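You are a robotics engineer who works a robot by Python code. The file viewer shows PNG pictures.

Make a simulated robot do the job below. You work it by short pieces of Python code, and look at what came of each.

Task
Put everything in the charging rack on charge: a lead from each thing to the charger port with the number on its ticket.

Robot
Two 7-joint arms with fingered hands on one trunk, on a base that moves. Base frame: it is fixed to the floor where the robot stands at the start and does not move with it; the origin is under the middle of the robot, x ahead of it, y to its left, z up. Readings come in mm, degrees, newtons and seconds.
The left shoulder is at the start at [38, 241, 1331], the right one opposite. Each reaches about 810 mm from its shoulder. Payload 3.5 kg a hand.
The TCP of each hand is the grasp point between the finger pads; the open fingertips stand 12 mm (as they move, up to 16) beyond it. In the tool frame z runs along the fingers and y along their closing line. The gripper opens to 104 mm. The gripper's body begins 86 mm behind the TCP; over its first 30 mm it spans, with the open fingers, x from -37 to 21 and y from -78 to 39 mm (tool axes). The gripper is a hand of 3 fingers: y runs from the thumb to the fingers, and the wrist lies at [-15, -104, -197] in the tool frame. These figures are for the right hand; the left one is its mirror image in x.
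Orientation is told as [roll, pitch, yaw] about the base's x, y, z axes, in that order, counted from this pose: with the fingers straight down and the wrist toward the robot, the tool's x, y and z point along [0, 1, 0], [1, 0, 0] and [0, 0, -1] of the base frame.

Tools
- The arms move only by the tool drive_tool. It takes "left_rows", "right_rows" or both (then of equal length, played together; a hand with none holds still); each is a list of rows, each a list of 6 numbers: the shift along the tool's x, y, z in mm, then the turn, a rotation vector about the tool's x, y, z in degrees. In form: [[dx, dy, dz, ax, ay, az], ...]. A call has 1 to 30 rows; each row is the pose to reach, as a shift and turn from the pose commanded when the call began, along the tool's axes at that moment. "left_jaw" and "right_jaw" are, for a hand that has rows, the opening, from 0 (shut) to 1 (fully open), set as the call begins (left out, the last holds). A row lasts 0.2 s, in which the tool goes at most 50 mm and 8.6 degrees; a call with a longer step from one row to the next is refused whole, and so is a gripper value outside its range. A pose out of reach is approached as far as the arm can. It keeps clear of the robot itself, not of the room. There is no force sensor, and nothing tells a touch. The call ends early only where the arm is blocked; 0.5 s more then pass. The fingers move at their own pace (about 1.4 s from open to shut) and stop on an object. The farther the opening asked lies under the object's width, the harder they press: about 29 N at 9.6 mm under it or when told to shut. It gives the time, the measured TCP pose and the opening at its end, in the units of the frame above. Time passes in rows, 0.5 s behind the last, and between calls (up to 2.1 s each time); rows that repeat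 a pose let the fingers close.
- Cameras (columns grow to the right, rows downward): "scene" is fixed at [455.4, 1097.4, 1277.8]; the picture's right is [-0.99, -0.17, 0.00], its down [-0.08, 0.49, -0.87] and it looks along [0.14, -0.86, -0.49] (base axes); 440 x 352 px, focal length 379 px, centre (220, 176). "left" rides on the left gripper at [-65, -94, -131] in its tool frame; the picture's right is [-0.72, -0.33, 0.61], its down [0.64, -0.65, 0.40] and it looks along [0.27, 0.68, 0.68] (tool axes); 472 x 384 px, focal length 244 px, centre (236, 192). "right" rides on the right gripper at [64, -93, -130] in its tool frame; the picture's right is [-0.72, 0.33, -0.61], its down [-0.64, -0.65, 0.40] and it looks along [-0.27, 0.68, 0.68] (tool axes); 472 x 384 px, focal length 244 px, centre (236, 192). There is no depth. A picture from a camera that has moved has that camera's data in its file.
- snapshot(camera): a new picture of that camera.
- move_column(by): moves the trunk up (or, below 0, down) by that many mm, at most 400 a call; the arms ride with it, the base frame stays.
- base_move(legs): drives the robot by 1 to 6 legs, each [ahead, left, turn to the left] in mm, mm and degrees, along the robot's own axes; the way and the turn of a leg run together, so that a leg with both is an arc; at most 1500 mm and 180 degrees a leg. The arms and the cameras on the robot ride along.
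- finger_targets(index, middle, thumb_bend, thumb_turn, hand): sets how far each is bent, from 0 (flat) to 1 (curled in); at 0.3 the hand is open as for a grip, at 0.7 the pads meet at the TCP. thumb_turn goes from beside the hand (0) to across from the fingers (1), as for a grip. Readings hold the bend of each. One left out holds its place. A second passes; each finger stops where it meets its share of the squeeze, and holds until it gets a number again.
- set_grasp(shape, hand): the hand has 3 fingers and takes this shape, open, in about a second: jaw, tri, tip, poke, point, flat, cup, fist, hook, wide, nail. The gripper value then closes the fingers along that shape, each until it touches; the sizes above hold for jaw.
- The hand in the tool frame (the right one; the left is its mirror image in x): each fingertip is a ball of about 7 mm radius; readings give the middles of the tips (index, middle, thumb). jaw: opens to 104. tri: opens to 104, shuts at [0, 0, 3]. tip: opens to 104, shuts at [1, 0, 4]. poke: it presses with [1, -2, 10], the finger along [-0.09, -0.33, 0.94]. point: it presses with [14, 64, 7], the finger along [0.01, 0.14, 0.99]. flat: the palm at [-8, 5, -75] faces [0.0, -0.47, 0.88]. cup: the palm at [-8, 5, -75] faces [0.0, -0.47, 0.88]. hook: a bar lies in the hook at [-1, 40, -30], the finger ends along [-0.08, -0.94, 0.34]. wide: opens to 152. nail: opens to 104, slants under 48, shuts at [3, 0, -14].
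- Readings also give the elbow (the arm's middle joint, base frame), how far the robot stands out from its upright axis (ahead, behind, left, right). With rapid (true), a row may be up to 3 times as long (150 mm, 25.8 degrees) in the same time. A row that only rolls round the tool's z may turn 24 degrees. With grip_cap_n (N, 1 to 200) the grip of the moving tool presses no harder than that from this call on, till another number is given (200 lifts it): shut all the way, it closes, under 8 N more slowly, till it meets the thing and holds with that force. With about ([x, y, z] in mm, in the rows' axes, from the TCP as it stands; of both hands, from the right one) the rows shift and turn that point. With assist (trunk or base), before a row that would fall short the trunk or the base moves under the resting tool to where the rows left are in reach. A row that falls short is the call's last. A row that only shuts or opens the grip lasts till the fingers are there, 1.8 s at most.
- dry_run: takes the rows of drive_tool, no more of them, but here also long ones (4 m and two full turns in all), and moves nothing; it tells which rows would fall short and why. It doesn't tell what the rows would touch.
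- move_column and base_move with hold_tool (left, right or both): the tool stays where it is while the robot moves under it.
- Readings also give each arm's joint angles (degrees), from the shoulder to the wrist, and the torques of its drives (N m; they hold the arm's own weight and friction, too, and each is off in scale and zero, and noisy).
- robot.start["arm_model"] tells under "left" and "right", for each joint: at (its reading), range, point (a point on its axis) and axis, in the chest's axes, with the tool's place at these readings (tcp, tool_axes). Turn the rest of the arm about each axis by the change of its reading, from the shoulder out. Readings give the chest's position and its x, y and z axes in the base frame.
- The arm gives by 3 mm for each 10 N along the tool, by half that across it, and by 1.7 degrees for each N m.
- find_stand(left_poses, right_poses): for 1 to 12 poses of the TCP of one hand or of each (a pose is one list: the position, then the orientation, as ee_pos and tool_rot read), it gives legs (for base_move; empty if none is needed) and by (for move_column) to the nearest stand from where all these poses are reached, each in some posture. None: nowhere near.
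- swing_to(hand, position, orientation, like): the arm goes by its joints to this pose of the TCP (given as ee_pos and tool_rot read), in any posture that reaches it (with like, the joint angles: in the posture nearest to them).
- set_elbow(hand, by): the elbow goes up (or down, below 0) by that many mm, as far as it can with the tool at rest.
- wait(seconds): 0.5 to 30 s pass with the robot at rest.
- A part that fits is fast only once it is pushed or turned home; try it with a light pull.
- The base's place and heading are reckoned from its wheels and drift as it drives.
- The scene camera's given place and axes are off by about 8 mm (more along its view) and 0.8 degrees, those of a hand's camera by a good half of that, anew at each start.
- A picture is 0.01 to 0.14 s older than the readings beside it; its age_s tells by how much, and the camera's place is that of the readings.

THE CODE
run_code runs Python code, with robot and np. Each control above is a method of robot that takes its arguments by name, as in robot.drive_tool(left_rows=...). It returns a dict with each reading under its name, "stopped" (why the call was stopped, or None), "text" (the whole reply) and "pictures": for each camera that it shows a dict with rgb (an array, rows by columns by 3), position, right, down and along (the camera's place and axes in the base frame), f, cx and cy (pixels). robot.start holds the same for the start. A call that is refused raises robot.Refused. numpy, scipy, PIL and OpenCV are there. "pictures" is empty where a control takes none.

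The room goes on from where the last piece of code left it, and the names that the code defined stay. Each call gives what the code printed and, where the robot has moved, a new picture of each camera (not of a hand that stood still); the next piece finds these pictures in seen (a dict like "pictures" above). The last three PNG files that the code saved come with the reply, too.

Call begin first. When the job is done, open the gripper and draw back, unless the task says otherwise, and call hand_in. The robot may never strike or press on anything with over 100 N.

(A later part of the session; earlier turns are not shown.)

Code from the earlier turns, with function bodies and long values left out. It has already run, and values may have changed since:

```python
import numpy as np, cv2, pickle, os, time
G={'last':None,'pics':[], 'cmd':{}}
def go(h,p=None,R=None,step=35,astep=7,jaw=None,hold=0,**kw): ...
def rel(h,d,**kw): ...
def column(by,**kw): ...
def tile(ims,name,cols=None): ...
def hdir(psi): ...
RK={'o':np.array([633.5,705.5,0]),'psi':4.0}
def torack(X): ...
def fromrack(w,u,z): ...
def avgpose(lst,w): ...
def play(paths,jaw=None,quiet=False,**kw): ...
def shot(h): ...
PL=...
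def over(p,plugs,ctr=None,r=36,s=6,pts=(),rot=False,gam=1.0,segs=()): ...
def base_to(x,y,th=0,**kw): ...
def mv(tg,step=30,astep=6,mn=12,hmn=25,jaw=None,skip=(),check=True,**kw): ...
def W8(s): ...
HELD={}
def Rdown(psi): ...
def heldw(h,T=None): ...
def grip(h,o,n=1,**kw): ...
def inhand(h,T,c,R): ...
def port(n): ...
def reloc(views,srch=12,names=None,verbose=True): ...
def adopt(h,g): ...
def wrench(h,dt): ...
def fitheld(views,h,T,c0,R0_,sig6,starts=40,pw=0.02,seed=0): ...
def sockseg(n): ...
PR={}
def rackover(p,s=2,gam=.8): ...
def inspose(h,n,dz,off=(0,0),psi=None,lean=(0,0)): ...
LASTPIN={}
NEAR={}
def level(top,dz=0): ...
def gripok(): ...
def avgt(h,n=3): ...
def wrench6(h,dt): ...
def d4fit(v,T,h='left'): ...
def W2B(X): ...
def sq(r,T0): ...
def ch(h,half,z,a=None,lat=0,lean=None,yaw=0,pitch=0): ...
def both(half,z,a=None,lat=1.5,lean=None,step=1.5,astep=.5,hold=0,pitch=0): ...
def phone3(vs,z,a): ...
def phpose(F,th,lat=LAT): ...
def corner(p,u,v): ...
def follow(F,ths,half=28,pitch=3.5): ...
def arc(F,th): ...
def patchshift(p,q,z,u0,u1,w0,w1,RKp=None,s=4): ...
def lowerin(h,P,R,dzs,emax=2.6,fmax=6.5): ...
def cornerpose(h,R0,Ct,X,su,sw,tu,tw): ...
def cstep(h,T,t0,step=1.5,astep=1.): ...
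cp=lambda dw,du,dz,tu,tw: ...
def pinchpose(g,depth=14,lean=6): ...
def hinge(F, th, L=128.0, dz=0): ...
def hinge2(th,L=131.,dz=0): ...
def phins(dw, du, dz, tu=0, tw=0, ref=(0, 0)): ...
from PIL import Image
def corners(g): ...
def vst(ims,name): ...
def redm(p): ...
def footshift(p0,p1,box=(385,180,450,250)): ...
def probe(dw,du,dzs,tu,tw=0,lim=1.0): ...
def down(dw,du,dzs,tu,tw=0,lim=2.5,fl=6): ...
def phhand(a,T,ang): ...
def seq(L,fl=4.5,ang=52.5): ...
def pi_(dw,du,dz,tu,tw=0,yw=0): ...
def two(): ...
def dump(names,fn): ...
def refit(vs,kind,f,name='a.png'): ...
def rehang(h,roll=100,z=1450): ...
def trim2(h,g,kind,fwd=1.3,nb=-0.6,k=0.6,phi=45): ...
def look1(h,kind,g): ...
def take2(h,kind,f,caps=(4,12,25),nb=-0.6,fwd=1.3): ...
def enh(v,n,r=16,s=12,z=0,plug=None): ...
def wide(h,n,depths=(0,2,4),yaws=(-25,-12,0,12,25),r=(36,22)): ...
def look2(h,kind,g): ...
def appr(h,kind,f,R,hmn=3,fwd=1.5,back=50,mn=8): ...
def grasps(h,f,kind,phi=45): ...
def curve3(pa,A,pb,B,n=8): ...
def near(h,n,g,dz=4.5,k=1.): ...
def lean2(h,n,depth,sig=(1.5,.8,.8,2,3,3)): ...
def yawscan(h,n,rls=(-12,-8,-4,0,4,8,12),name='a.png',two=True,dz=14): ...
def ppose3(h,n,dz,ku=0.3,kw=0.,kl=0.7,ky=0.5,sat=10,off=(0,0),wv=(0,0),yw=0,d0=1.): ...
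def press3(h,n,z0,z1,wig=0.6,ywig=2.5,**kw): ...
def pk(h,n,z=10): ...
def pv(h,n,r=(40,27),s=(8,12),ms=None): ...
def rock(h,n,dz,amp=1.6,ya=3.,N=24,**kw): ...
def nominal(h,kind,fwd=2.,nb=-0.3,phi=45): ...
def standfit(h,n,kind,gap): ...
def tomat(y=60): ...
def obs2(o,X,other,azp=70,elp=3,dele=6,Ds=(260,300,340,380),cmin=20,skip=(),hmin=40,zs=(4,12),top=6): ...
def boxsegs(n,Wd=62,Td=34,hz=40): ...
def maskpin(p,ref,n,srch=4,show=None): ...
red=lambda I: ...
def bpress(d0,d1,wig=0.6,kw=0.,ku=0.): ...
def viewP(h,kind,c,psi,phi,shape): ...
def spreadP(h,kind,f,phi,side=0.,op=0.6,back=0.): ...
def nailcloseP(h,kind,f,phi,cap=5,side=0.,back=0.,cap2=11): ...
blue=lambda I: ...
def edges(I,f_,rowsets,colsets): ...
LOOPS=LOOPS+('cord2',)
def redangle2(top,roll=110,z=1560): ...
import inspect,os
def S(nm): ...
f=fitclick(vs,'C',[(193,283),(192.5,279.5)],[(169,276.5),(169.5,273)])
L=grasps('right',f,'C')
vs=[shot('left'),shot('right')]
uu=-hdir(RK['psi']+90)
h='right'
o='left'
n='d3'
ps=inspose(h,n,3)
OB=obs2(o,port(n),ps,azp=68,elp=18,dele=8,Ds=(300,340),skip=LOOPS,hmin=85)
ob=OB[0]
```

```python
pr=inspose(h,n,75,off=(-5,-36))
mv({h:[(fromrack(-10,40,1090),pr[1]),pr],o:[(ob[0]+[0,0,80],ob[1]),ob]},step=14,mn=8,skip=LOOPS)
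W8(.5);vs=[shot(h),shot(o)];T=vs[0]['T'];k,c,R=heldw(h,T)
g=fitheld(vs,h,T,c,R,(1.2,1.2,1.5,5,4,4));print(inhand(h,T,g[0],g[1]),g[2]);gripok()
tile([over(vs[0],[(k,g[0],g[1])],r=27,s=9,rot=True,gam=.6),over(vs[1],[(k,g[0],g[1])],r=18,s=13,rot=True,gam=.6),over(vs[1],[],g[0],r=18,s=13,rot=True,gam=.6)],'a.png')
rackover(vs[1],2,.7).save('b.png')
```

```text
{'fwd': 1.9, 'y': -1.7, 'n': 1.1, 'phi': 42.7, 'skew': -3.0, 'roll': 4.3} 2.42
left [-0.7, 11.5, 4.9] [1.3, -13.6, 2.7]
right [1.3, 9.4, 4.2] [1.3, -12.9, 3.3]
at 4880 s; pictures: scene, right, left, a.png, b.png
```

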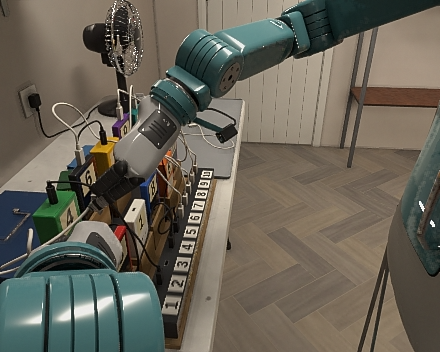

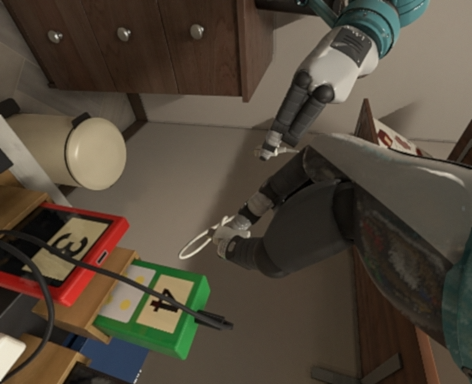

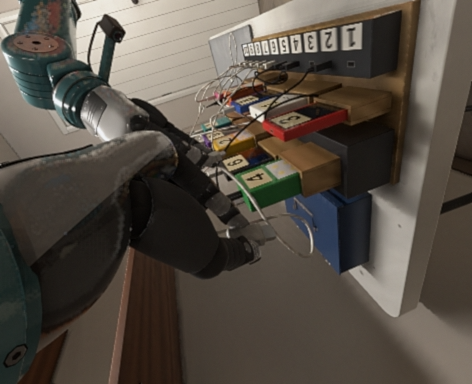

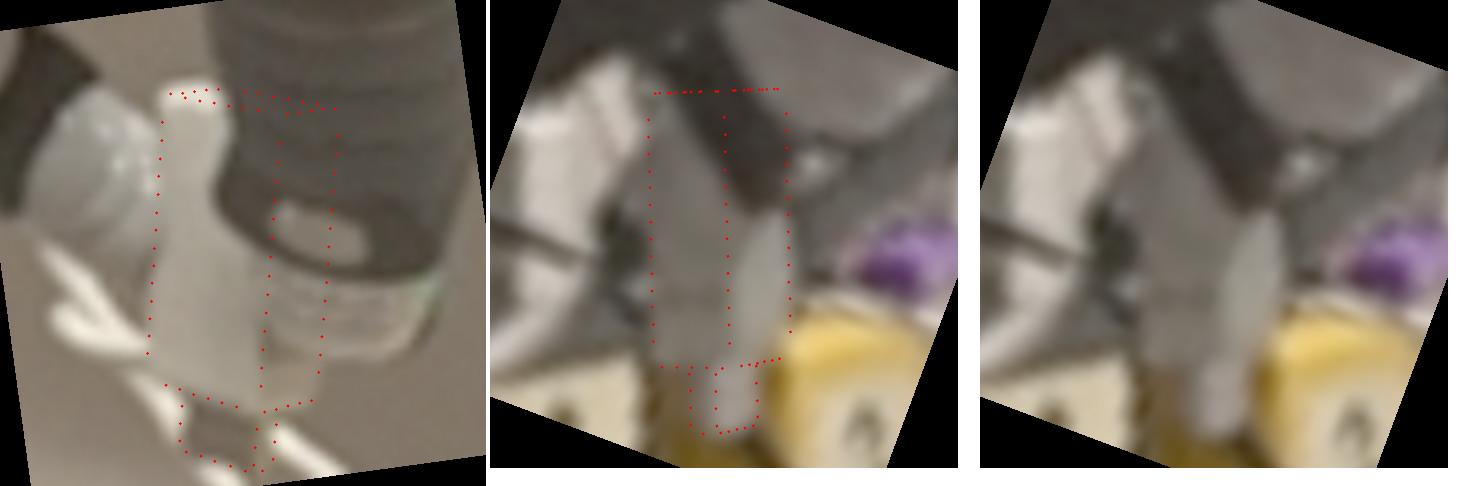

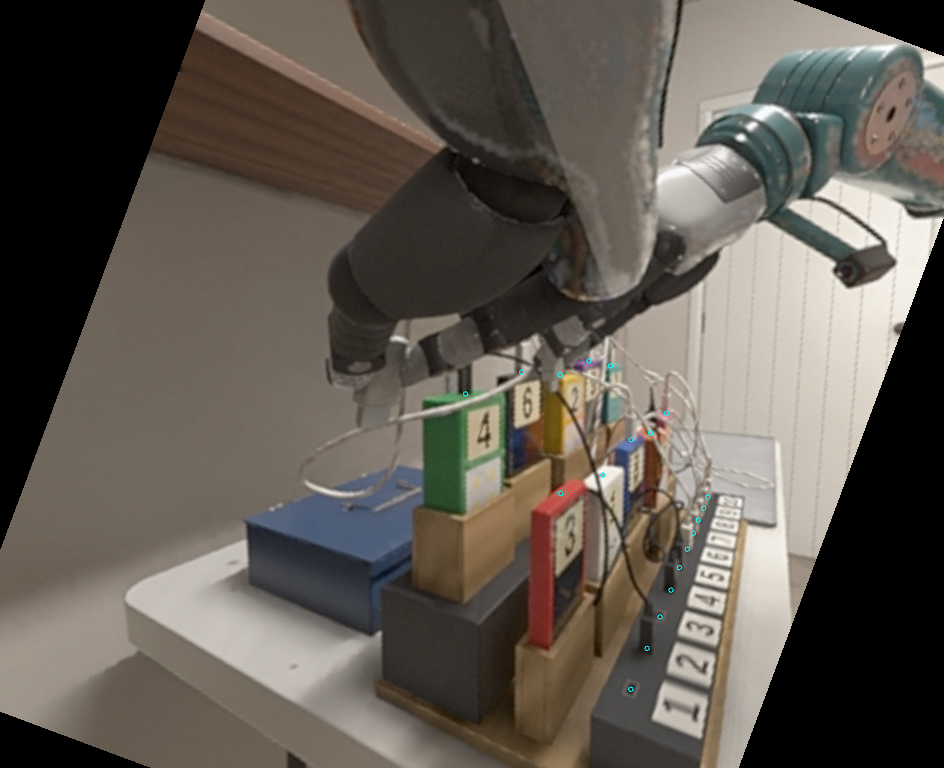

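```python
adopt(h,g)
mv({h:[inspose(h,n,16,off=(0,-30)),inspose(h,n,12,off=(0,-10)),inspose(h,n,6)]},step=7,check=False)
grip(h,0.0,grip_cap_n=22);W8(.5)
g=yawscan(h,n);print(LASTPIN)
```

```text
-12 [ 2.8 -0.3  7. ] lean 0.7 0.4 yaw 12.0 2.26
-8 [1.8 0.4 7.3] lean -0.9 1.6 yaw 8.1 2.27
-4 [1.7 0.6 7.1] lean -0.4 1.7 yaw 4.1 2.32
0 [1.6 0.8 7.3] lean -0.7 2.1 yaw 0.1 2.35
4 [1.6 0.8 7.3] lean -0.5 2.0 yaw -3.9 2.31
8 [1.3 0.9 7.5] lean -0.6 2.3 yaw -7.8 2.28
12 [1.2 0.9 7.5] lean 0.0 2.3 yaw -11.8 2.2
=> tip [1.7 0.7 7.3] yaw 0.6 [[1.3, 9.4, 4.2], [-0.1, -12.0, 3.9]] [[0.4, -0.2, 0.2], [0.2, 0.2, -0.1]]
{('right', 'd3'): array([ 0.38, -0.16,  0.21]), ('left', 'd3'): array([ 0.21,  0.17, -0.07])}
at 4884 s; pictures: scene, right, a.png
```

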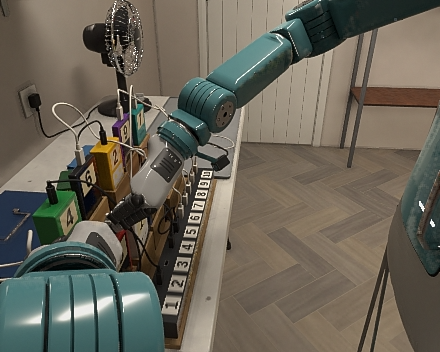

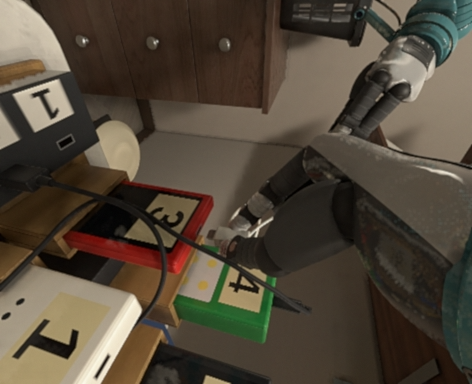

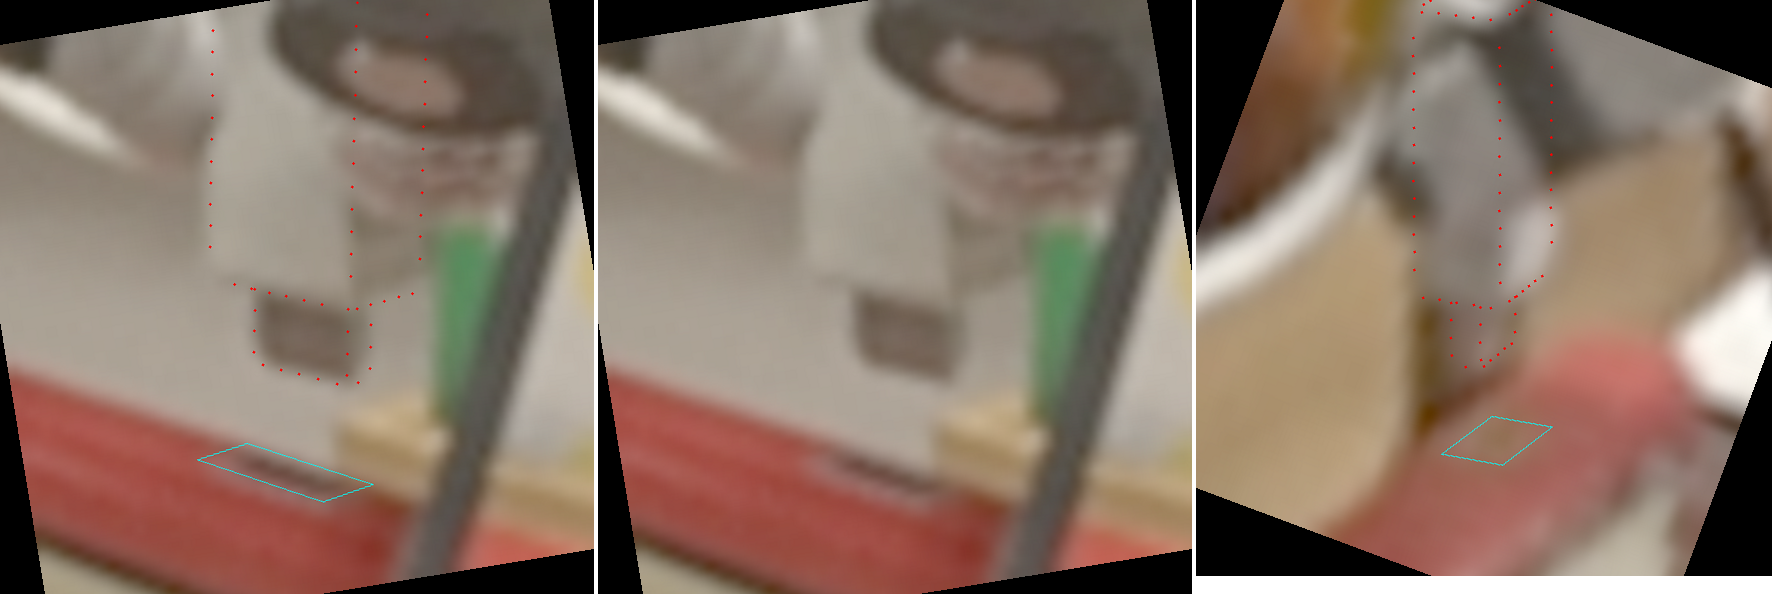

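```python
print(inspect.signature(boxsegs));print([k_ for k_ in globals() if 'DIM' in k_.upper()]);print(S('sockseg'))
vs=pk(h,n)
for W_,T_ in ((72,15),):
    tile([over(v,[],port(n)+[0,0,-8],r=r_,s=s_,rot=True,gam=.6,segs=sockseg(n)+boxsegs(n,W_,T_,40)) for v,r_,s_ in zip(vs,(62,40),(7,12))],'a.png')
    tile([over(v,[],port(n)+[0,0,-8],r=r_,s=s_,rot=True,gam=.6) for v,r_,s_ in zip(vs,(62,40),(7,12))],'b.png')
```

```text
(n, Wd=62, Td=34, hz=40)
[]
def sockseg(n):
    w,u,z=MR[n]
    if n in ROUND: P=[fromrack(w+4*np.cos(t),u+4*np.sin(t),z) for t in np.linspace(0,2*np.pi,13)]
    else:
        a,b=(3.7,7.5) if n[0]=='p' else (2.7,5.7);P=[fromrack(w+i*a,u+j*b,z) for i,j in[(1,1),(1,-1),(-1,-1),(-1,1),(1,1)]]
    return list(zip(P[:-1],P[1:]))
at 4884 s; pictures: a.png, b.png
```

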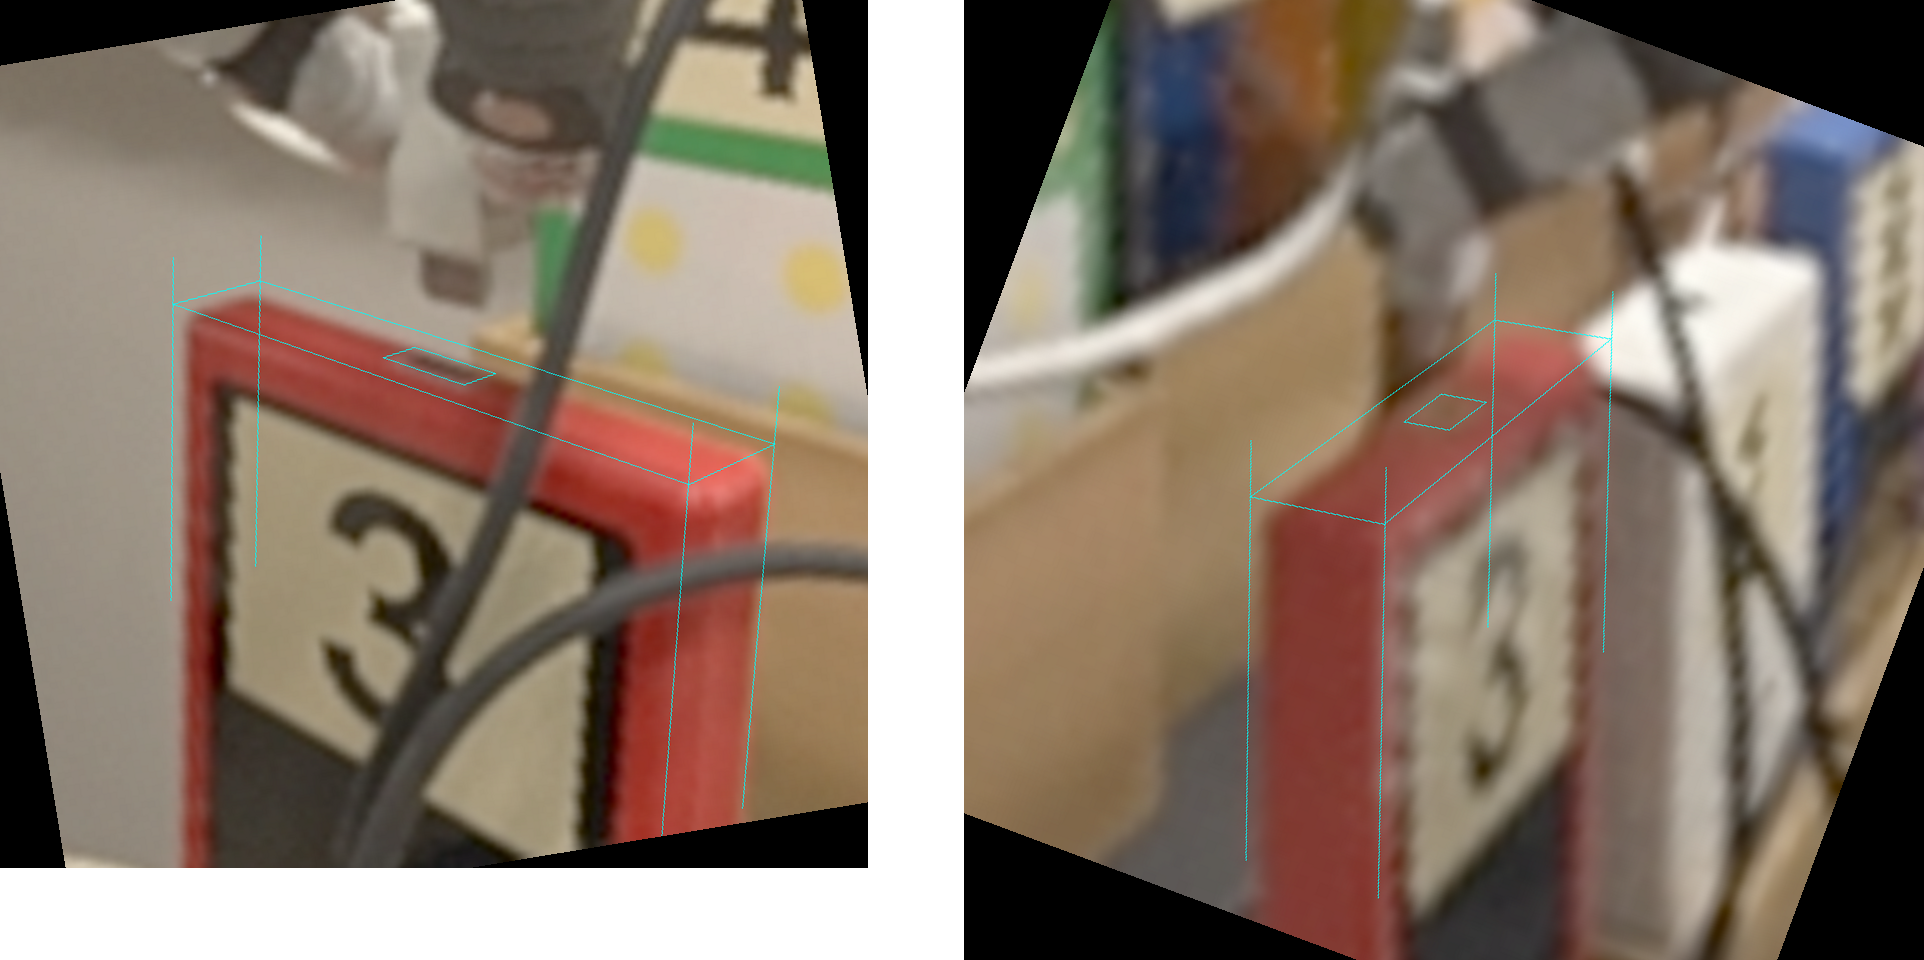

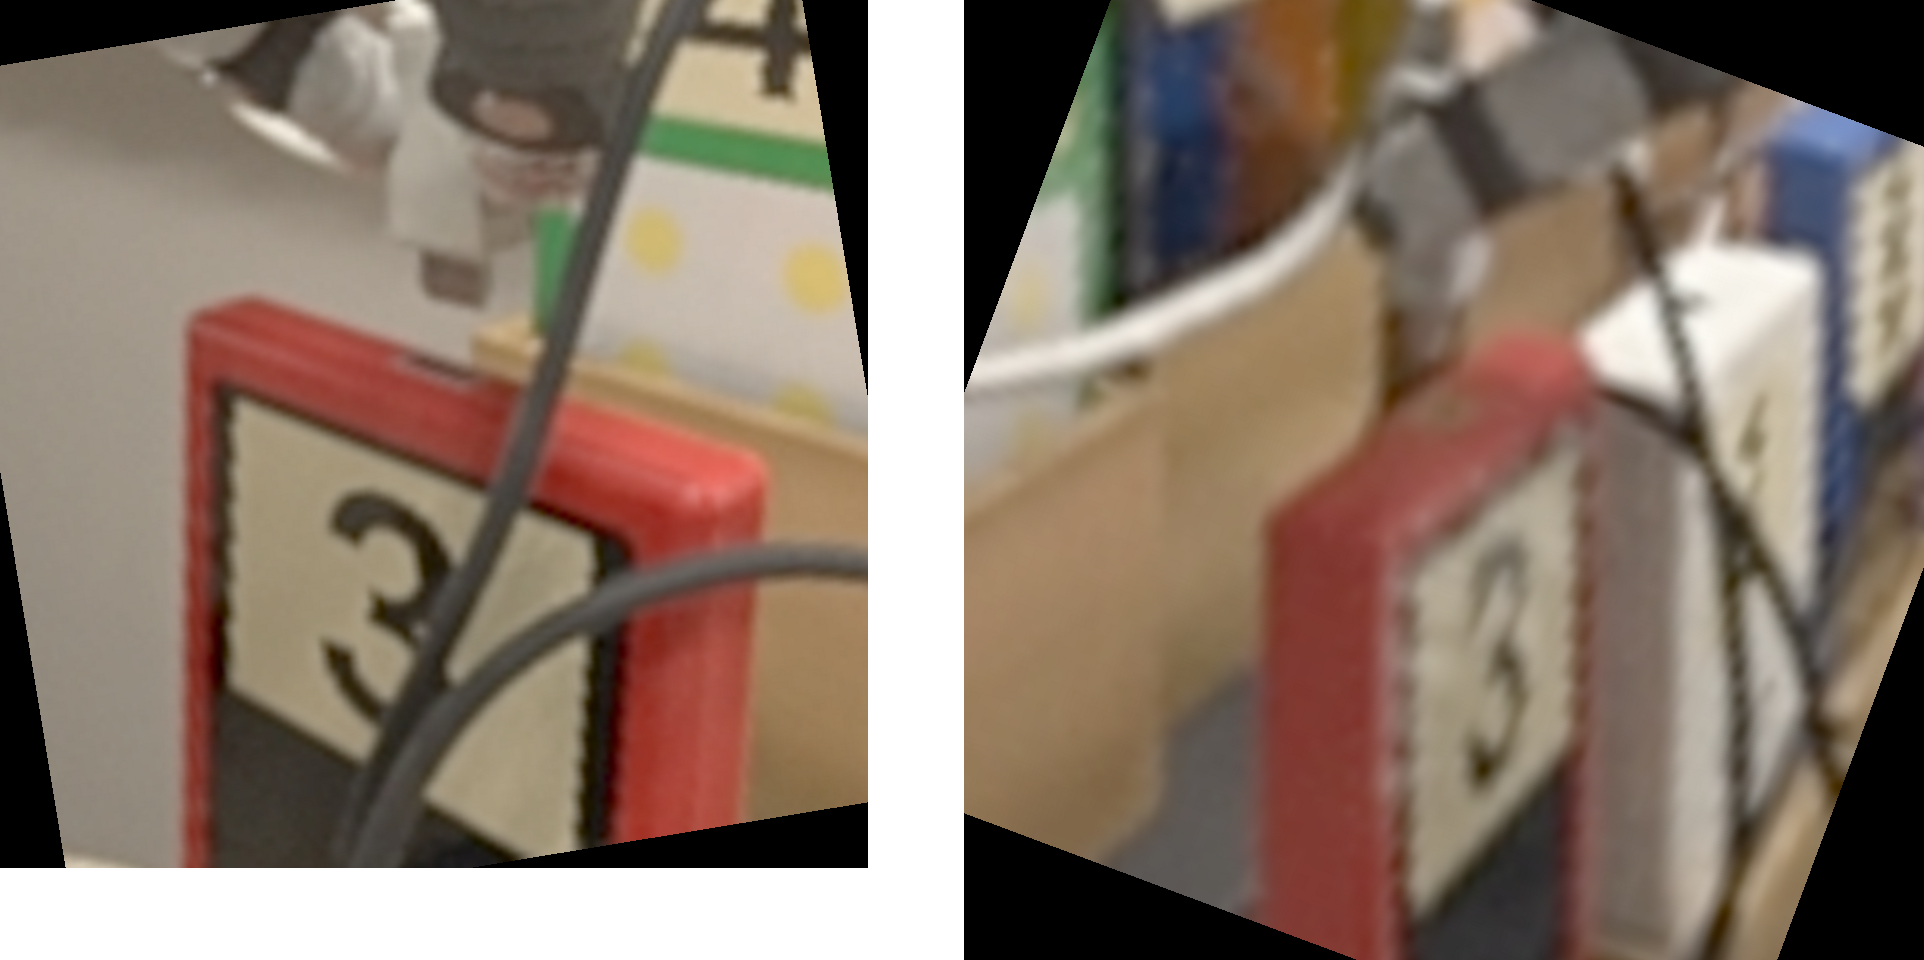

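```python
adopt(h,g);go(h,*inspose(h,n,3.5),step=2);W8(.5)
g=yawscan(h,n,rls=(-8,-4,0,4,8))
```

```text
-8 [-0.3  0.9  3. ] lean -0.9 0.7 yaw 8.0 2.44
-4 [-0.6  0.8  3.1] lean -1.8 1.4 yaw 4.0 2.44
0 [-0.7  1.2  3.2] lean -1.8 1.8 yaw 0.0 2.48
4 [-0.9  1.3  3.2] lean -1.7 2.2 yaw -3.9 2.48
8 [-0.8  1.2  3.1] lean -1.2 1.8 yaw -7.9 2.38
=> tip [-0.7  1.1  3.2] yaw -0.0 [[1.3, 9.4, 4.2], [-0.1, -12.0, 3.9]] [[0.4, -0.7, -0.7], [0.4, 0.4, -0.4]]
at 4886 s; pictures: scene, right, a.png
```

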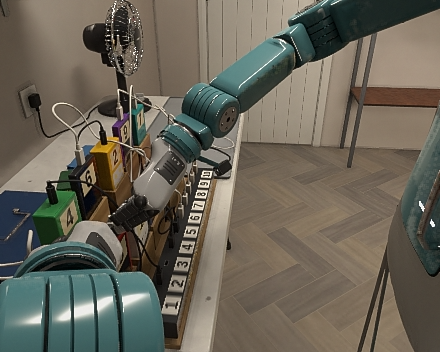

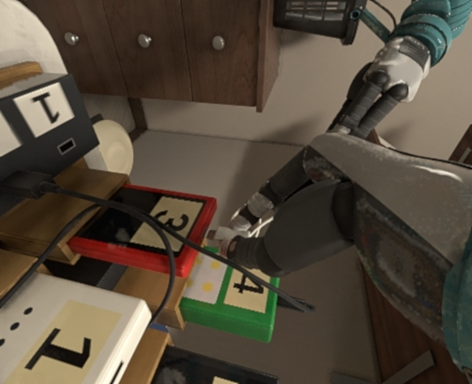

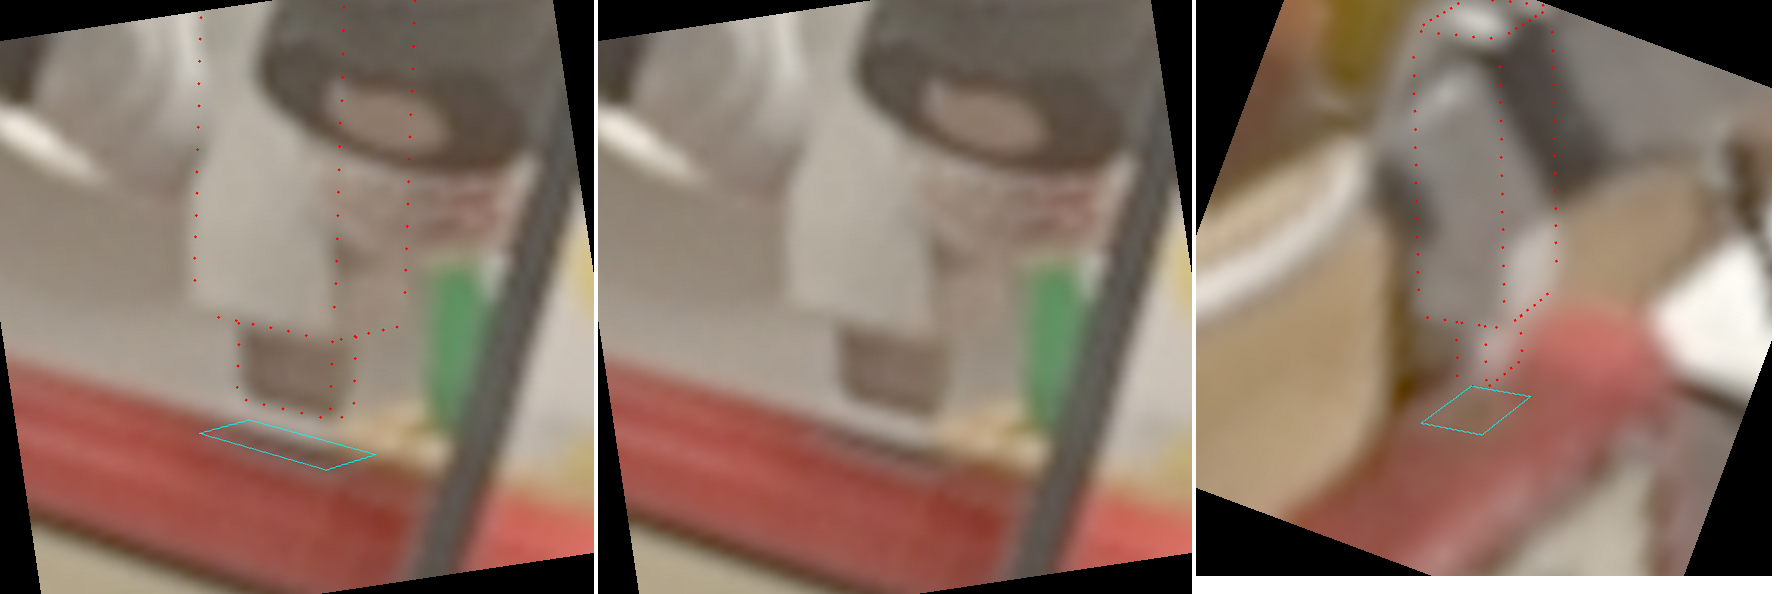

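```python
k,c,R=heldw(h,G['cmd'][h]);adopt(h,avgpose([(c,R),(g[0],g[1])],[.25,.75]))
press3(h,n,1.5,-4,ywig=2.5,wig=0.7,ku=.1,kl=.3,ky=.1,sat=9,d0=2.)
vs=pv(h,n,r=(27,18),s=(11,16))
```

```text
dz -4 err [0.1 1.5 1.6] F [-0.  3.  3.] [[0.8, 9.2, 5.0], [-4.1, -12.4, 2.1]]
at 4890 s; pictures: scene, right, a.png
```

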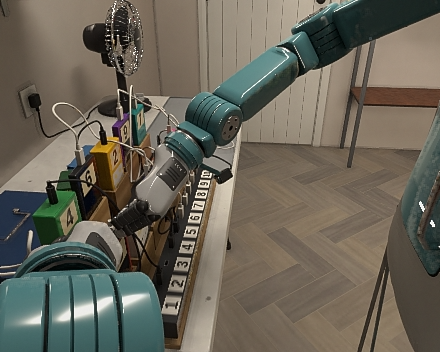

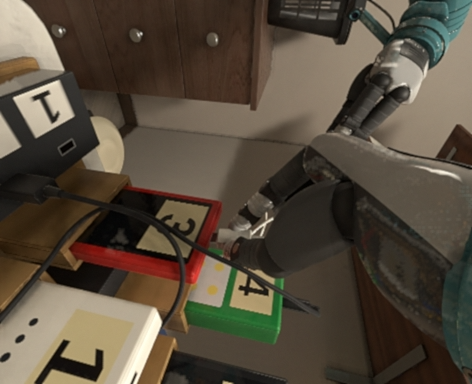

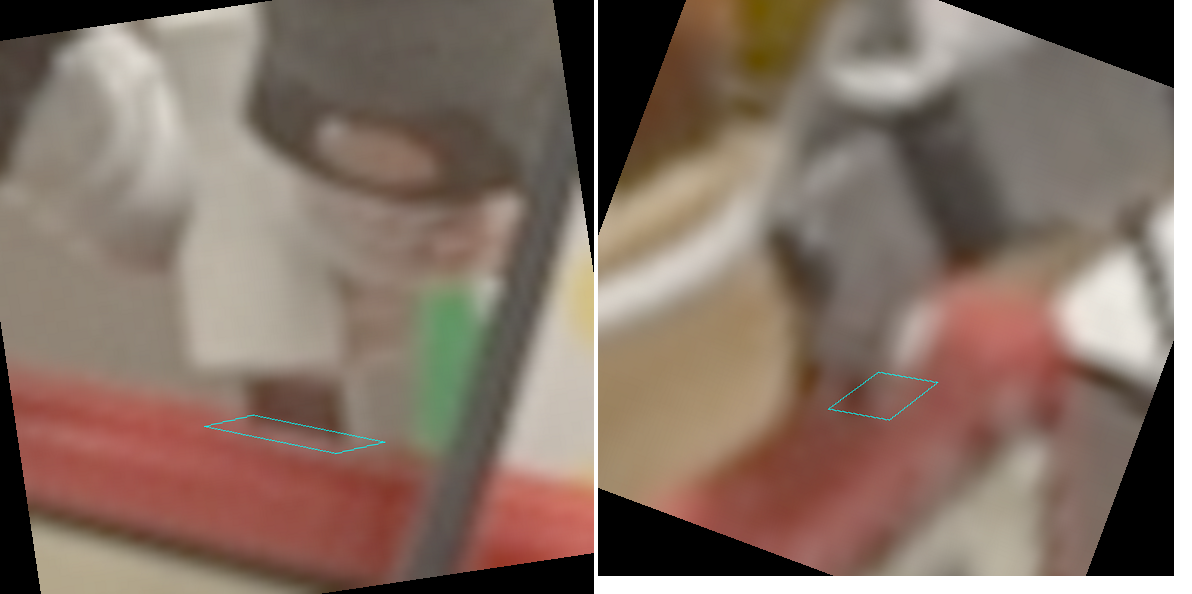

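```python
kw_=dict(ku=0.25,kl=0.6,ky=0.3,sat=9,d0=1.5)
press3(h,n,-4,-9,wig=0.3,ywig=1.5,**kw_)
vs=pv(h,n,r=(27,18),s=(11,16))
```

```text
dz -9 err [-1.   0.3  4.1] F [1. 3. 7.] [[0.8, 9.2, 5.0], [-3.9, -10.4, 2.0]]
at 4894 s; pictures: scene, right, a.png
```

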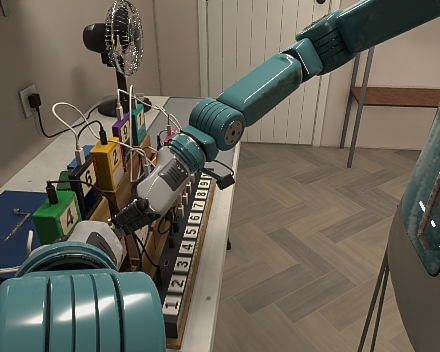

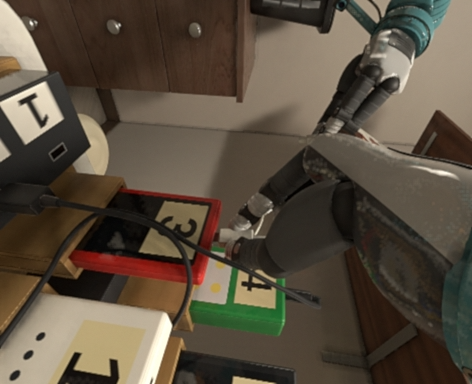

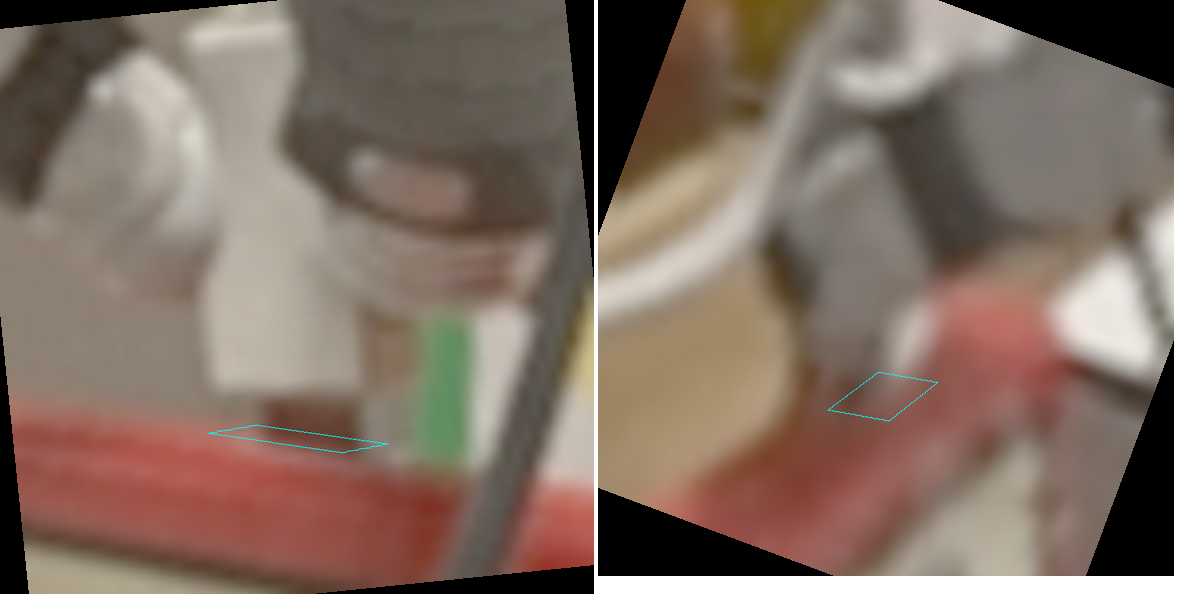

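```python
kw_=dict(ku=0.25,kl=0.6,ky=0.3,sat=11,d0=1.5)
press3(h,n,-9,-13,wig=0.4,ywig=2,**kw_)
vs=pv(h,n,r=(27,18),s=(11,16))
```

```text
dz -13 err [0.4 2.2 5.6] F [ 1.  4. 10.] [[1.3, 9.8, 5.1], [-6.5, -10.3, 1.1]]
at 4896 s; pictures: scene, a.png
```

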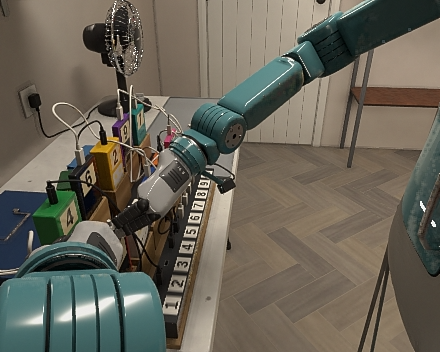

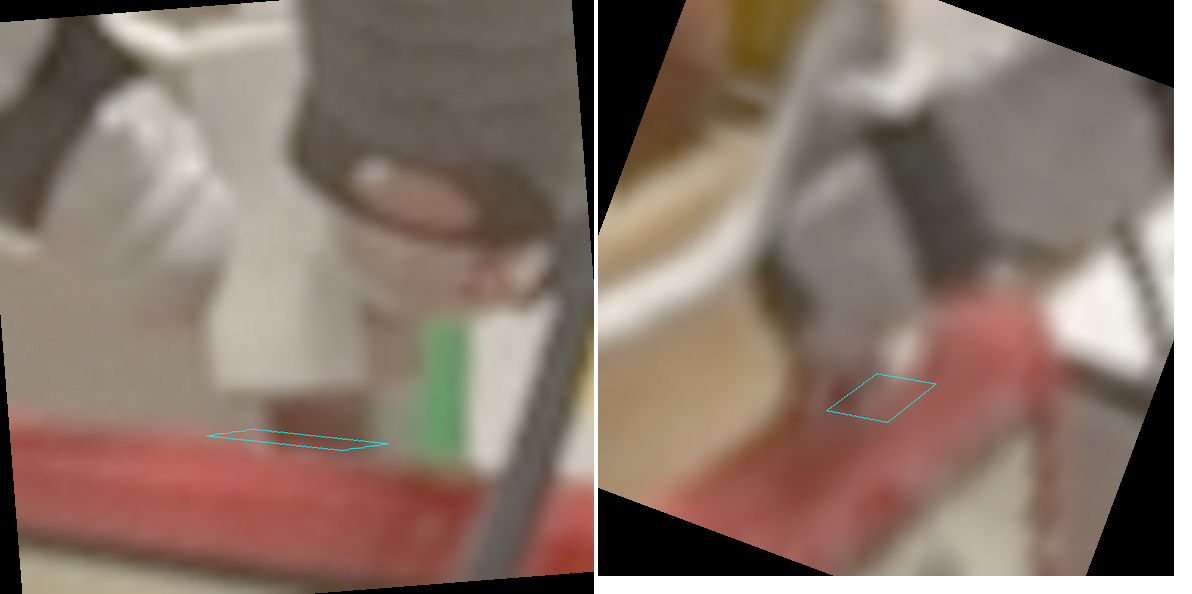

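```python
kw_=dict(ku=0.29,kl=0.6,ky=0.3,sat=14,d0=1.5)
press3(h,n,-13,-16.5,wig=0.4,ywig=2,**kw_)
vs=pv(h,n,r=(27,18),s=(11,16))
```

```text
dz -16.5 err [-1.3  3.1  4.7] F [-2.  3. 12.] [[1.3, 9.8, 5.1], [-7.3, -8.5, 0.3]]
at 4899 s; pictures: scene, right, a.png
```

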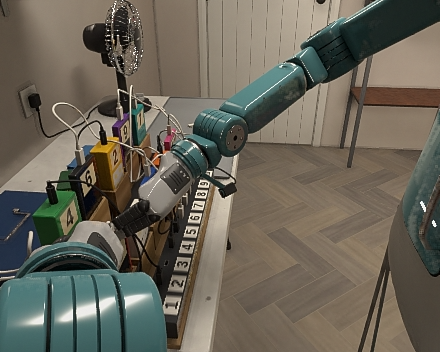

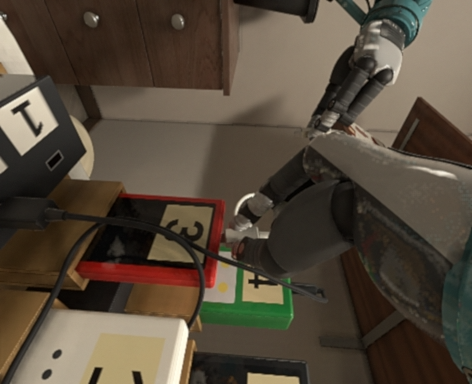

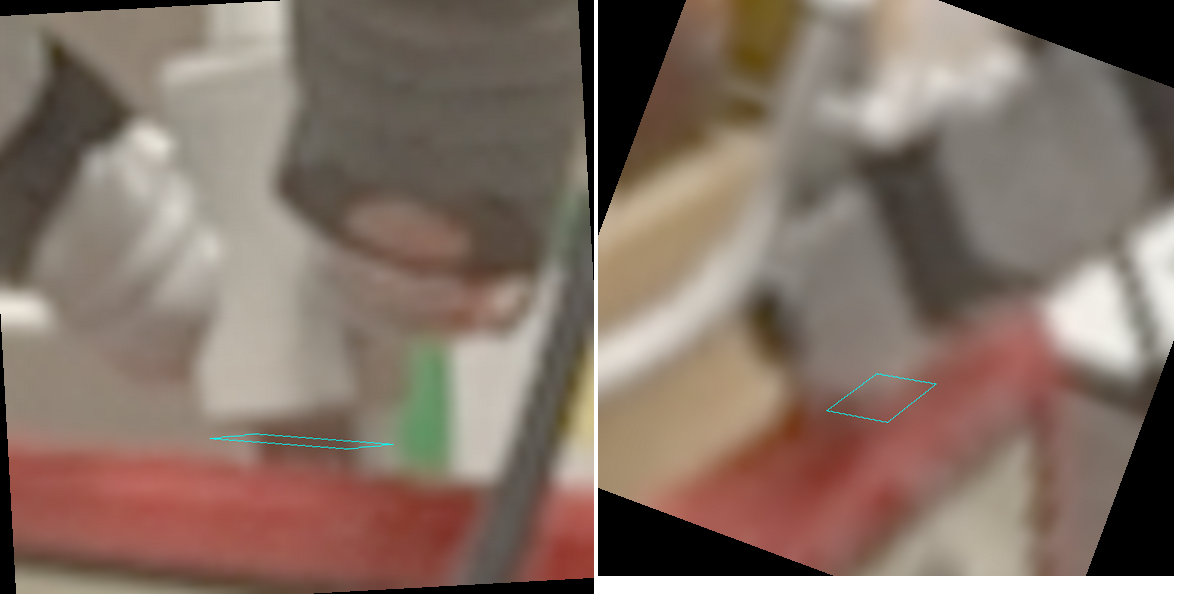

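```python
def side(h,n,dz,o0,o1,N=8,wig=.3,ywig=1.5,**kw):
    path=[ppose3(h,n,dz,off=np.array(o0)+(np.array(o1)-np.array(o0))*k/N,wv=wig*np.array([np.cos(k*np.pi/2),np.sin(k*np.pi/2)])*(k<N),yw=ywig*np.sin(k*np.pi/2)*(k<N),**kw) for k in range(1,N+1)]
    r=play({h:path});print('side',o1,'err',(G['meas'][h][0]-G['cmd'][h][0]).round(1),'F',wrench(h,np.array(r[h+'_joint torques'])-PR['t0']).round(0),r[h+'_fingertips'][0::2])
side(h,n,-16.5,(0,0),(-0.5,3),**kw_)
vs=pv(h,n,r=(27,18),s=(11,16))
```

```text
side (-0.5, 3) err [-0.6  3.7  5.4] F [-0.  8.  9.] [[1.4, 11.2, 4.8], [-8.0, -7.2, 0.4]]
at 4901 s; pictures: scene, a.png
```

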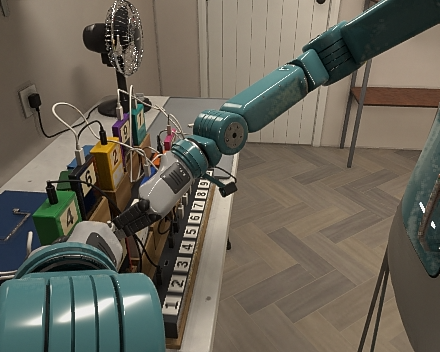

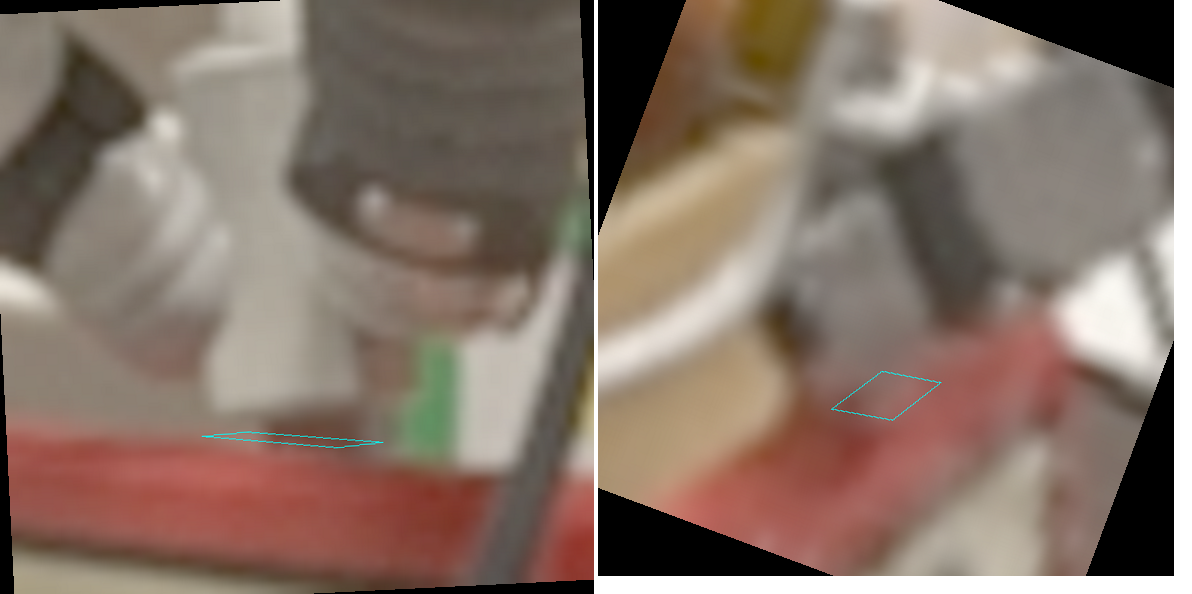

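```python
press3(h,n,-16.5,-19,wig=0.4,ywig=2,off=(-0.5,3),**kw_)
vs=pv(h,n,r=(27,18),s=(11,16))
```

```text
dz -19 err [-0.8  3.7  6. ] F [ 0.  7. 10.] [[1.3, 12.5, 4.8], [-8.7, -5.4, 0.4]]
at 4903 s; pictures: scene, a.png
```

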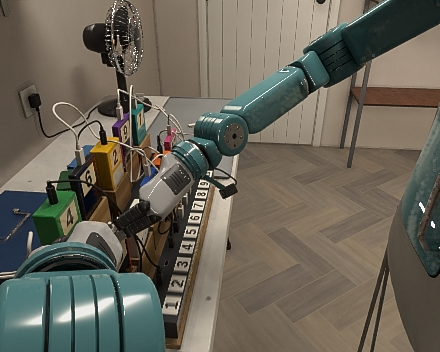

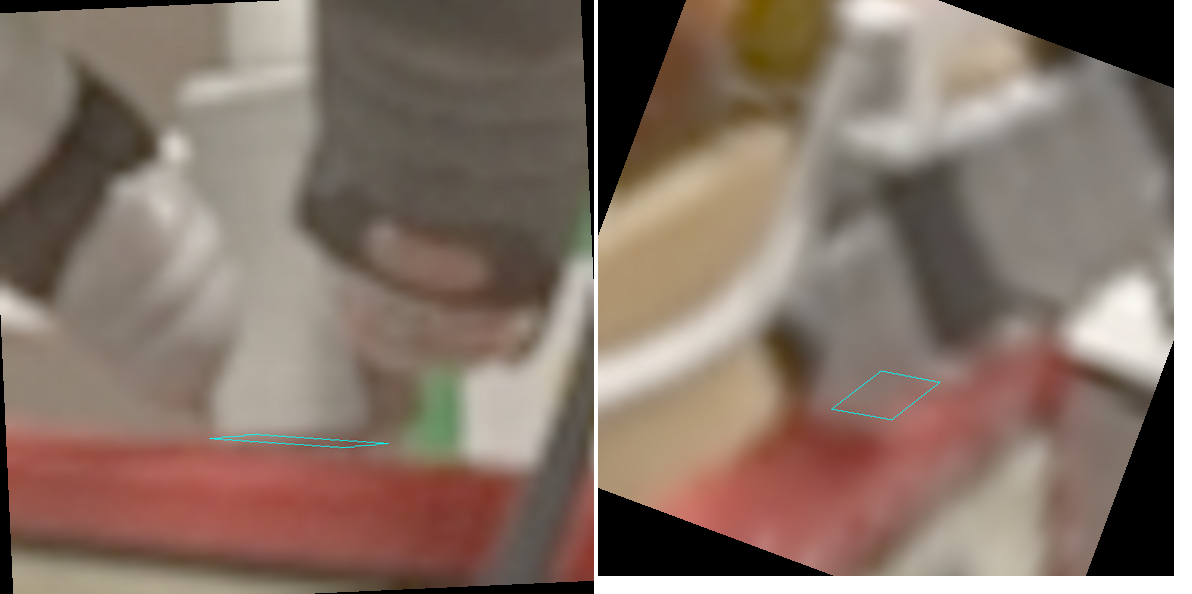

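```python
side(h,n,-19.5,(-0.5,3),(-0.5,4.5),**kw_)
vs=pv(h,n,r=(27,18),s=(11,16));Image.open('a.png').save('b.png')
p0,Rc=G['cmd'][h]
go(h,p0-3*uu+[0,0,5.5],Rc,step=1.5);print('unloaded',(G['meas'][h][0]-G['cmd'][h][0]).round(1))
grip(h,25/104,grip_cap_n=200);G['contact'][h]=False;W8(.5);print(G['last']['right_fingertips'])
nominal(h,'C');mv({h:inspose(h,n,-4)},step=2,astep=3,check=False);W8(.5)
g=standfit(h,n,'C',0.3)
```

```text
side (-0.5, 4.5) err [-0.5  3.3  4.3] F [-1.  7. 10.] [[0.8, 11.5, 4.7], [-6.8, -5.9, -0.2]]
unloaded [-1.3  1.8  0. ]
[[-0.1, 19.7, 4.3], [-9.2, -3.8, -47.1], [-2.1, -22.7, 3.0]]
ctr [-0.4  0.1 13.8] gap 1.4 lean(w,u) 0.0 0.9 2.31 {'fwd': 2.4, 'y': -0.2, 'n': -0.2, 'phi': 45.0, 'skew': -0.9, 'roll': 1.0}
at 4910 s; pictures: scene, right, b.png, a.png
```

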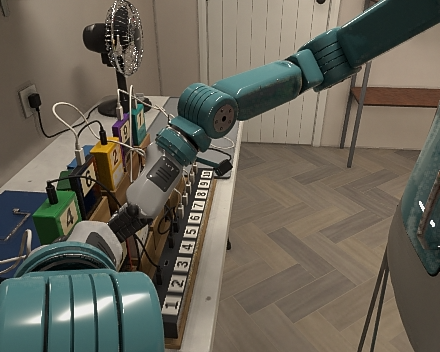

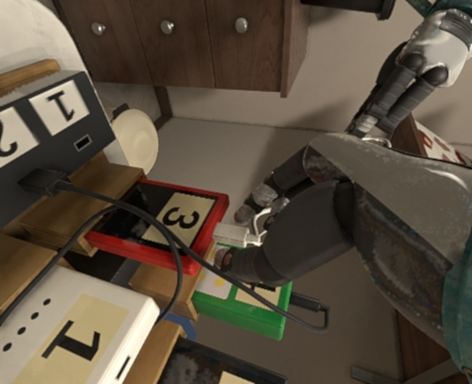

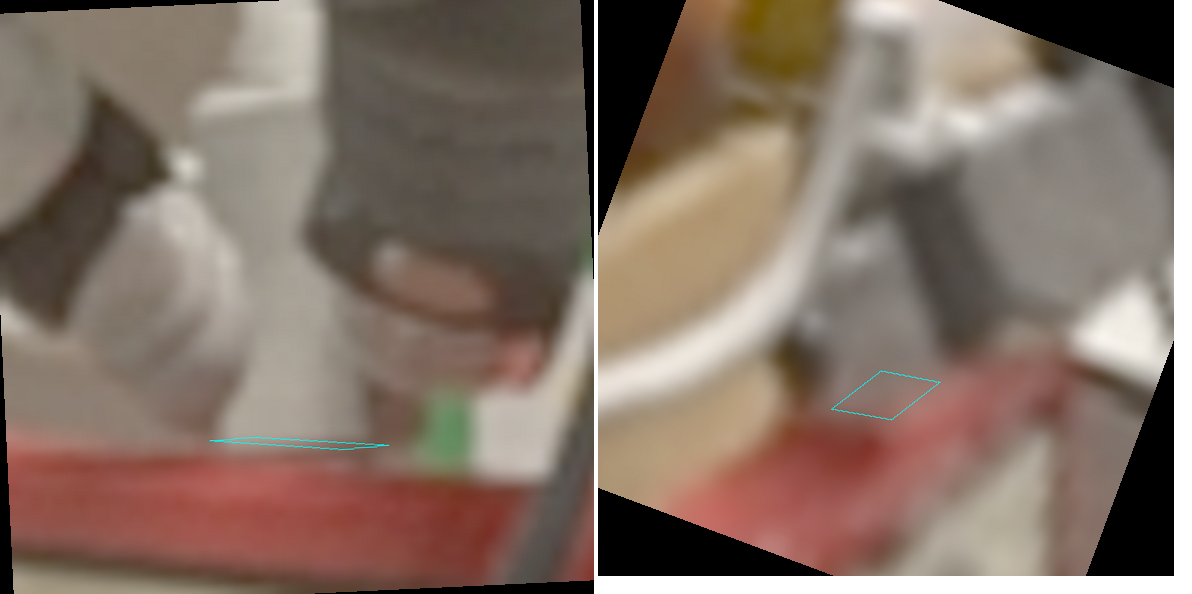

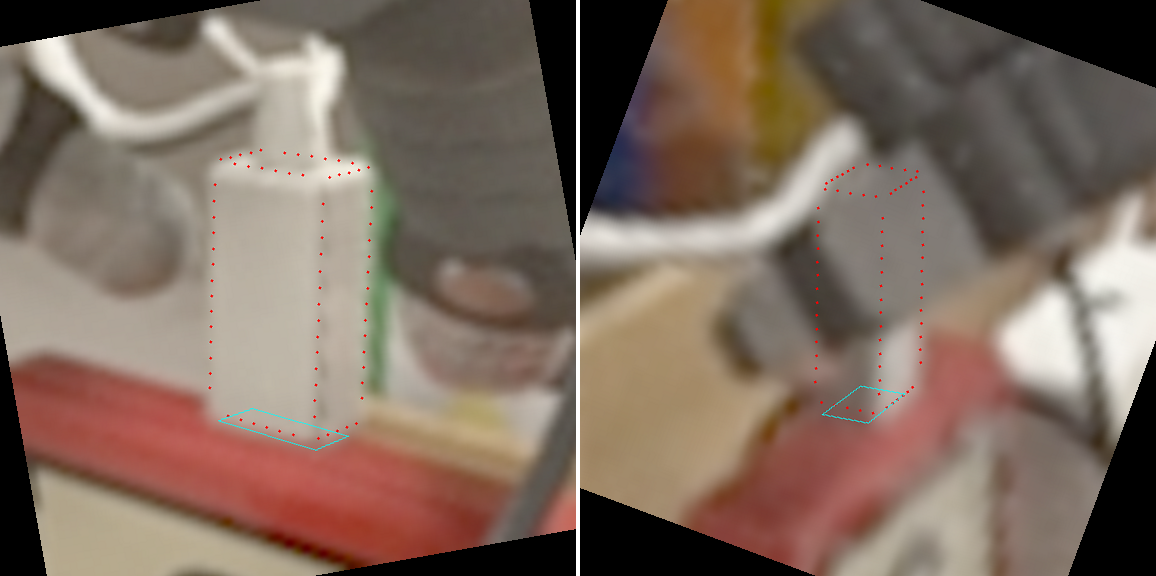

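```python
for cap in (4,12,24): grip(h,0.0,grip_cap_n=cap)
r=W8(.5);print(G['last']['right_fingertips']);PR['t0']=np.array(r[h+'_joint torques'])
T=G['cmd'][h];cpl=port(n)+[0,0,PL['C']['L']/2+0.8];HELD[h]=('C',T[1].T@(cpl-T[0]),T[1].T@Rdown(RK['psi']))
kw2=dict(ku=0.3,kl=0.6,ky=0.3,sat=9,d0=5.4)
press3(h,n,-5.4,-13.5,wig=0.4,ywig=2,**kw2)
vs=pv(h,n,r=(27,18),s=(11,16))
```

```text
[[0.6, 9.0, 3.6], [-8.9, -3.5, -57.8], [0.1, -12.3, 3.0]]
dz -13.5 err [0.3 1.8 4.5] F [-1.  3.  9.] [[0.4, 8.5, 4.6], [-3.5, -10.6, 1.7]]
at 4918 s; pictures: scene, right, a.png
```

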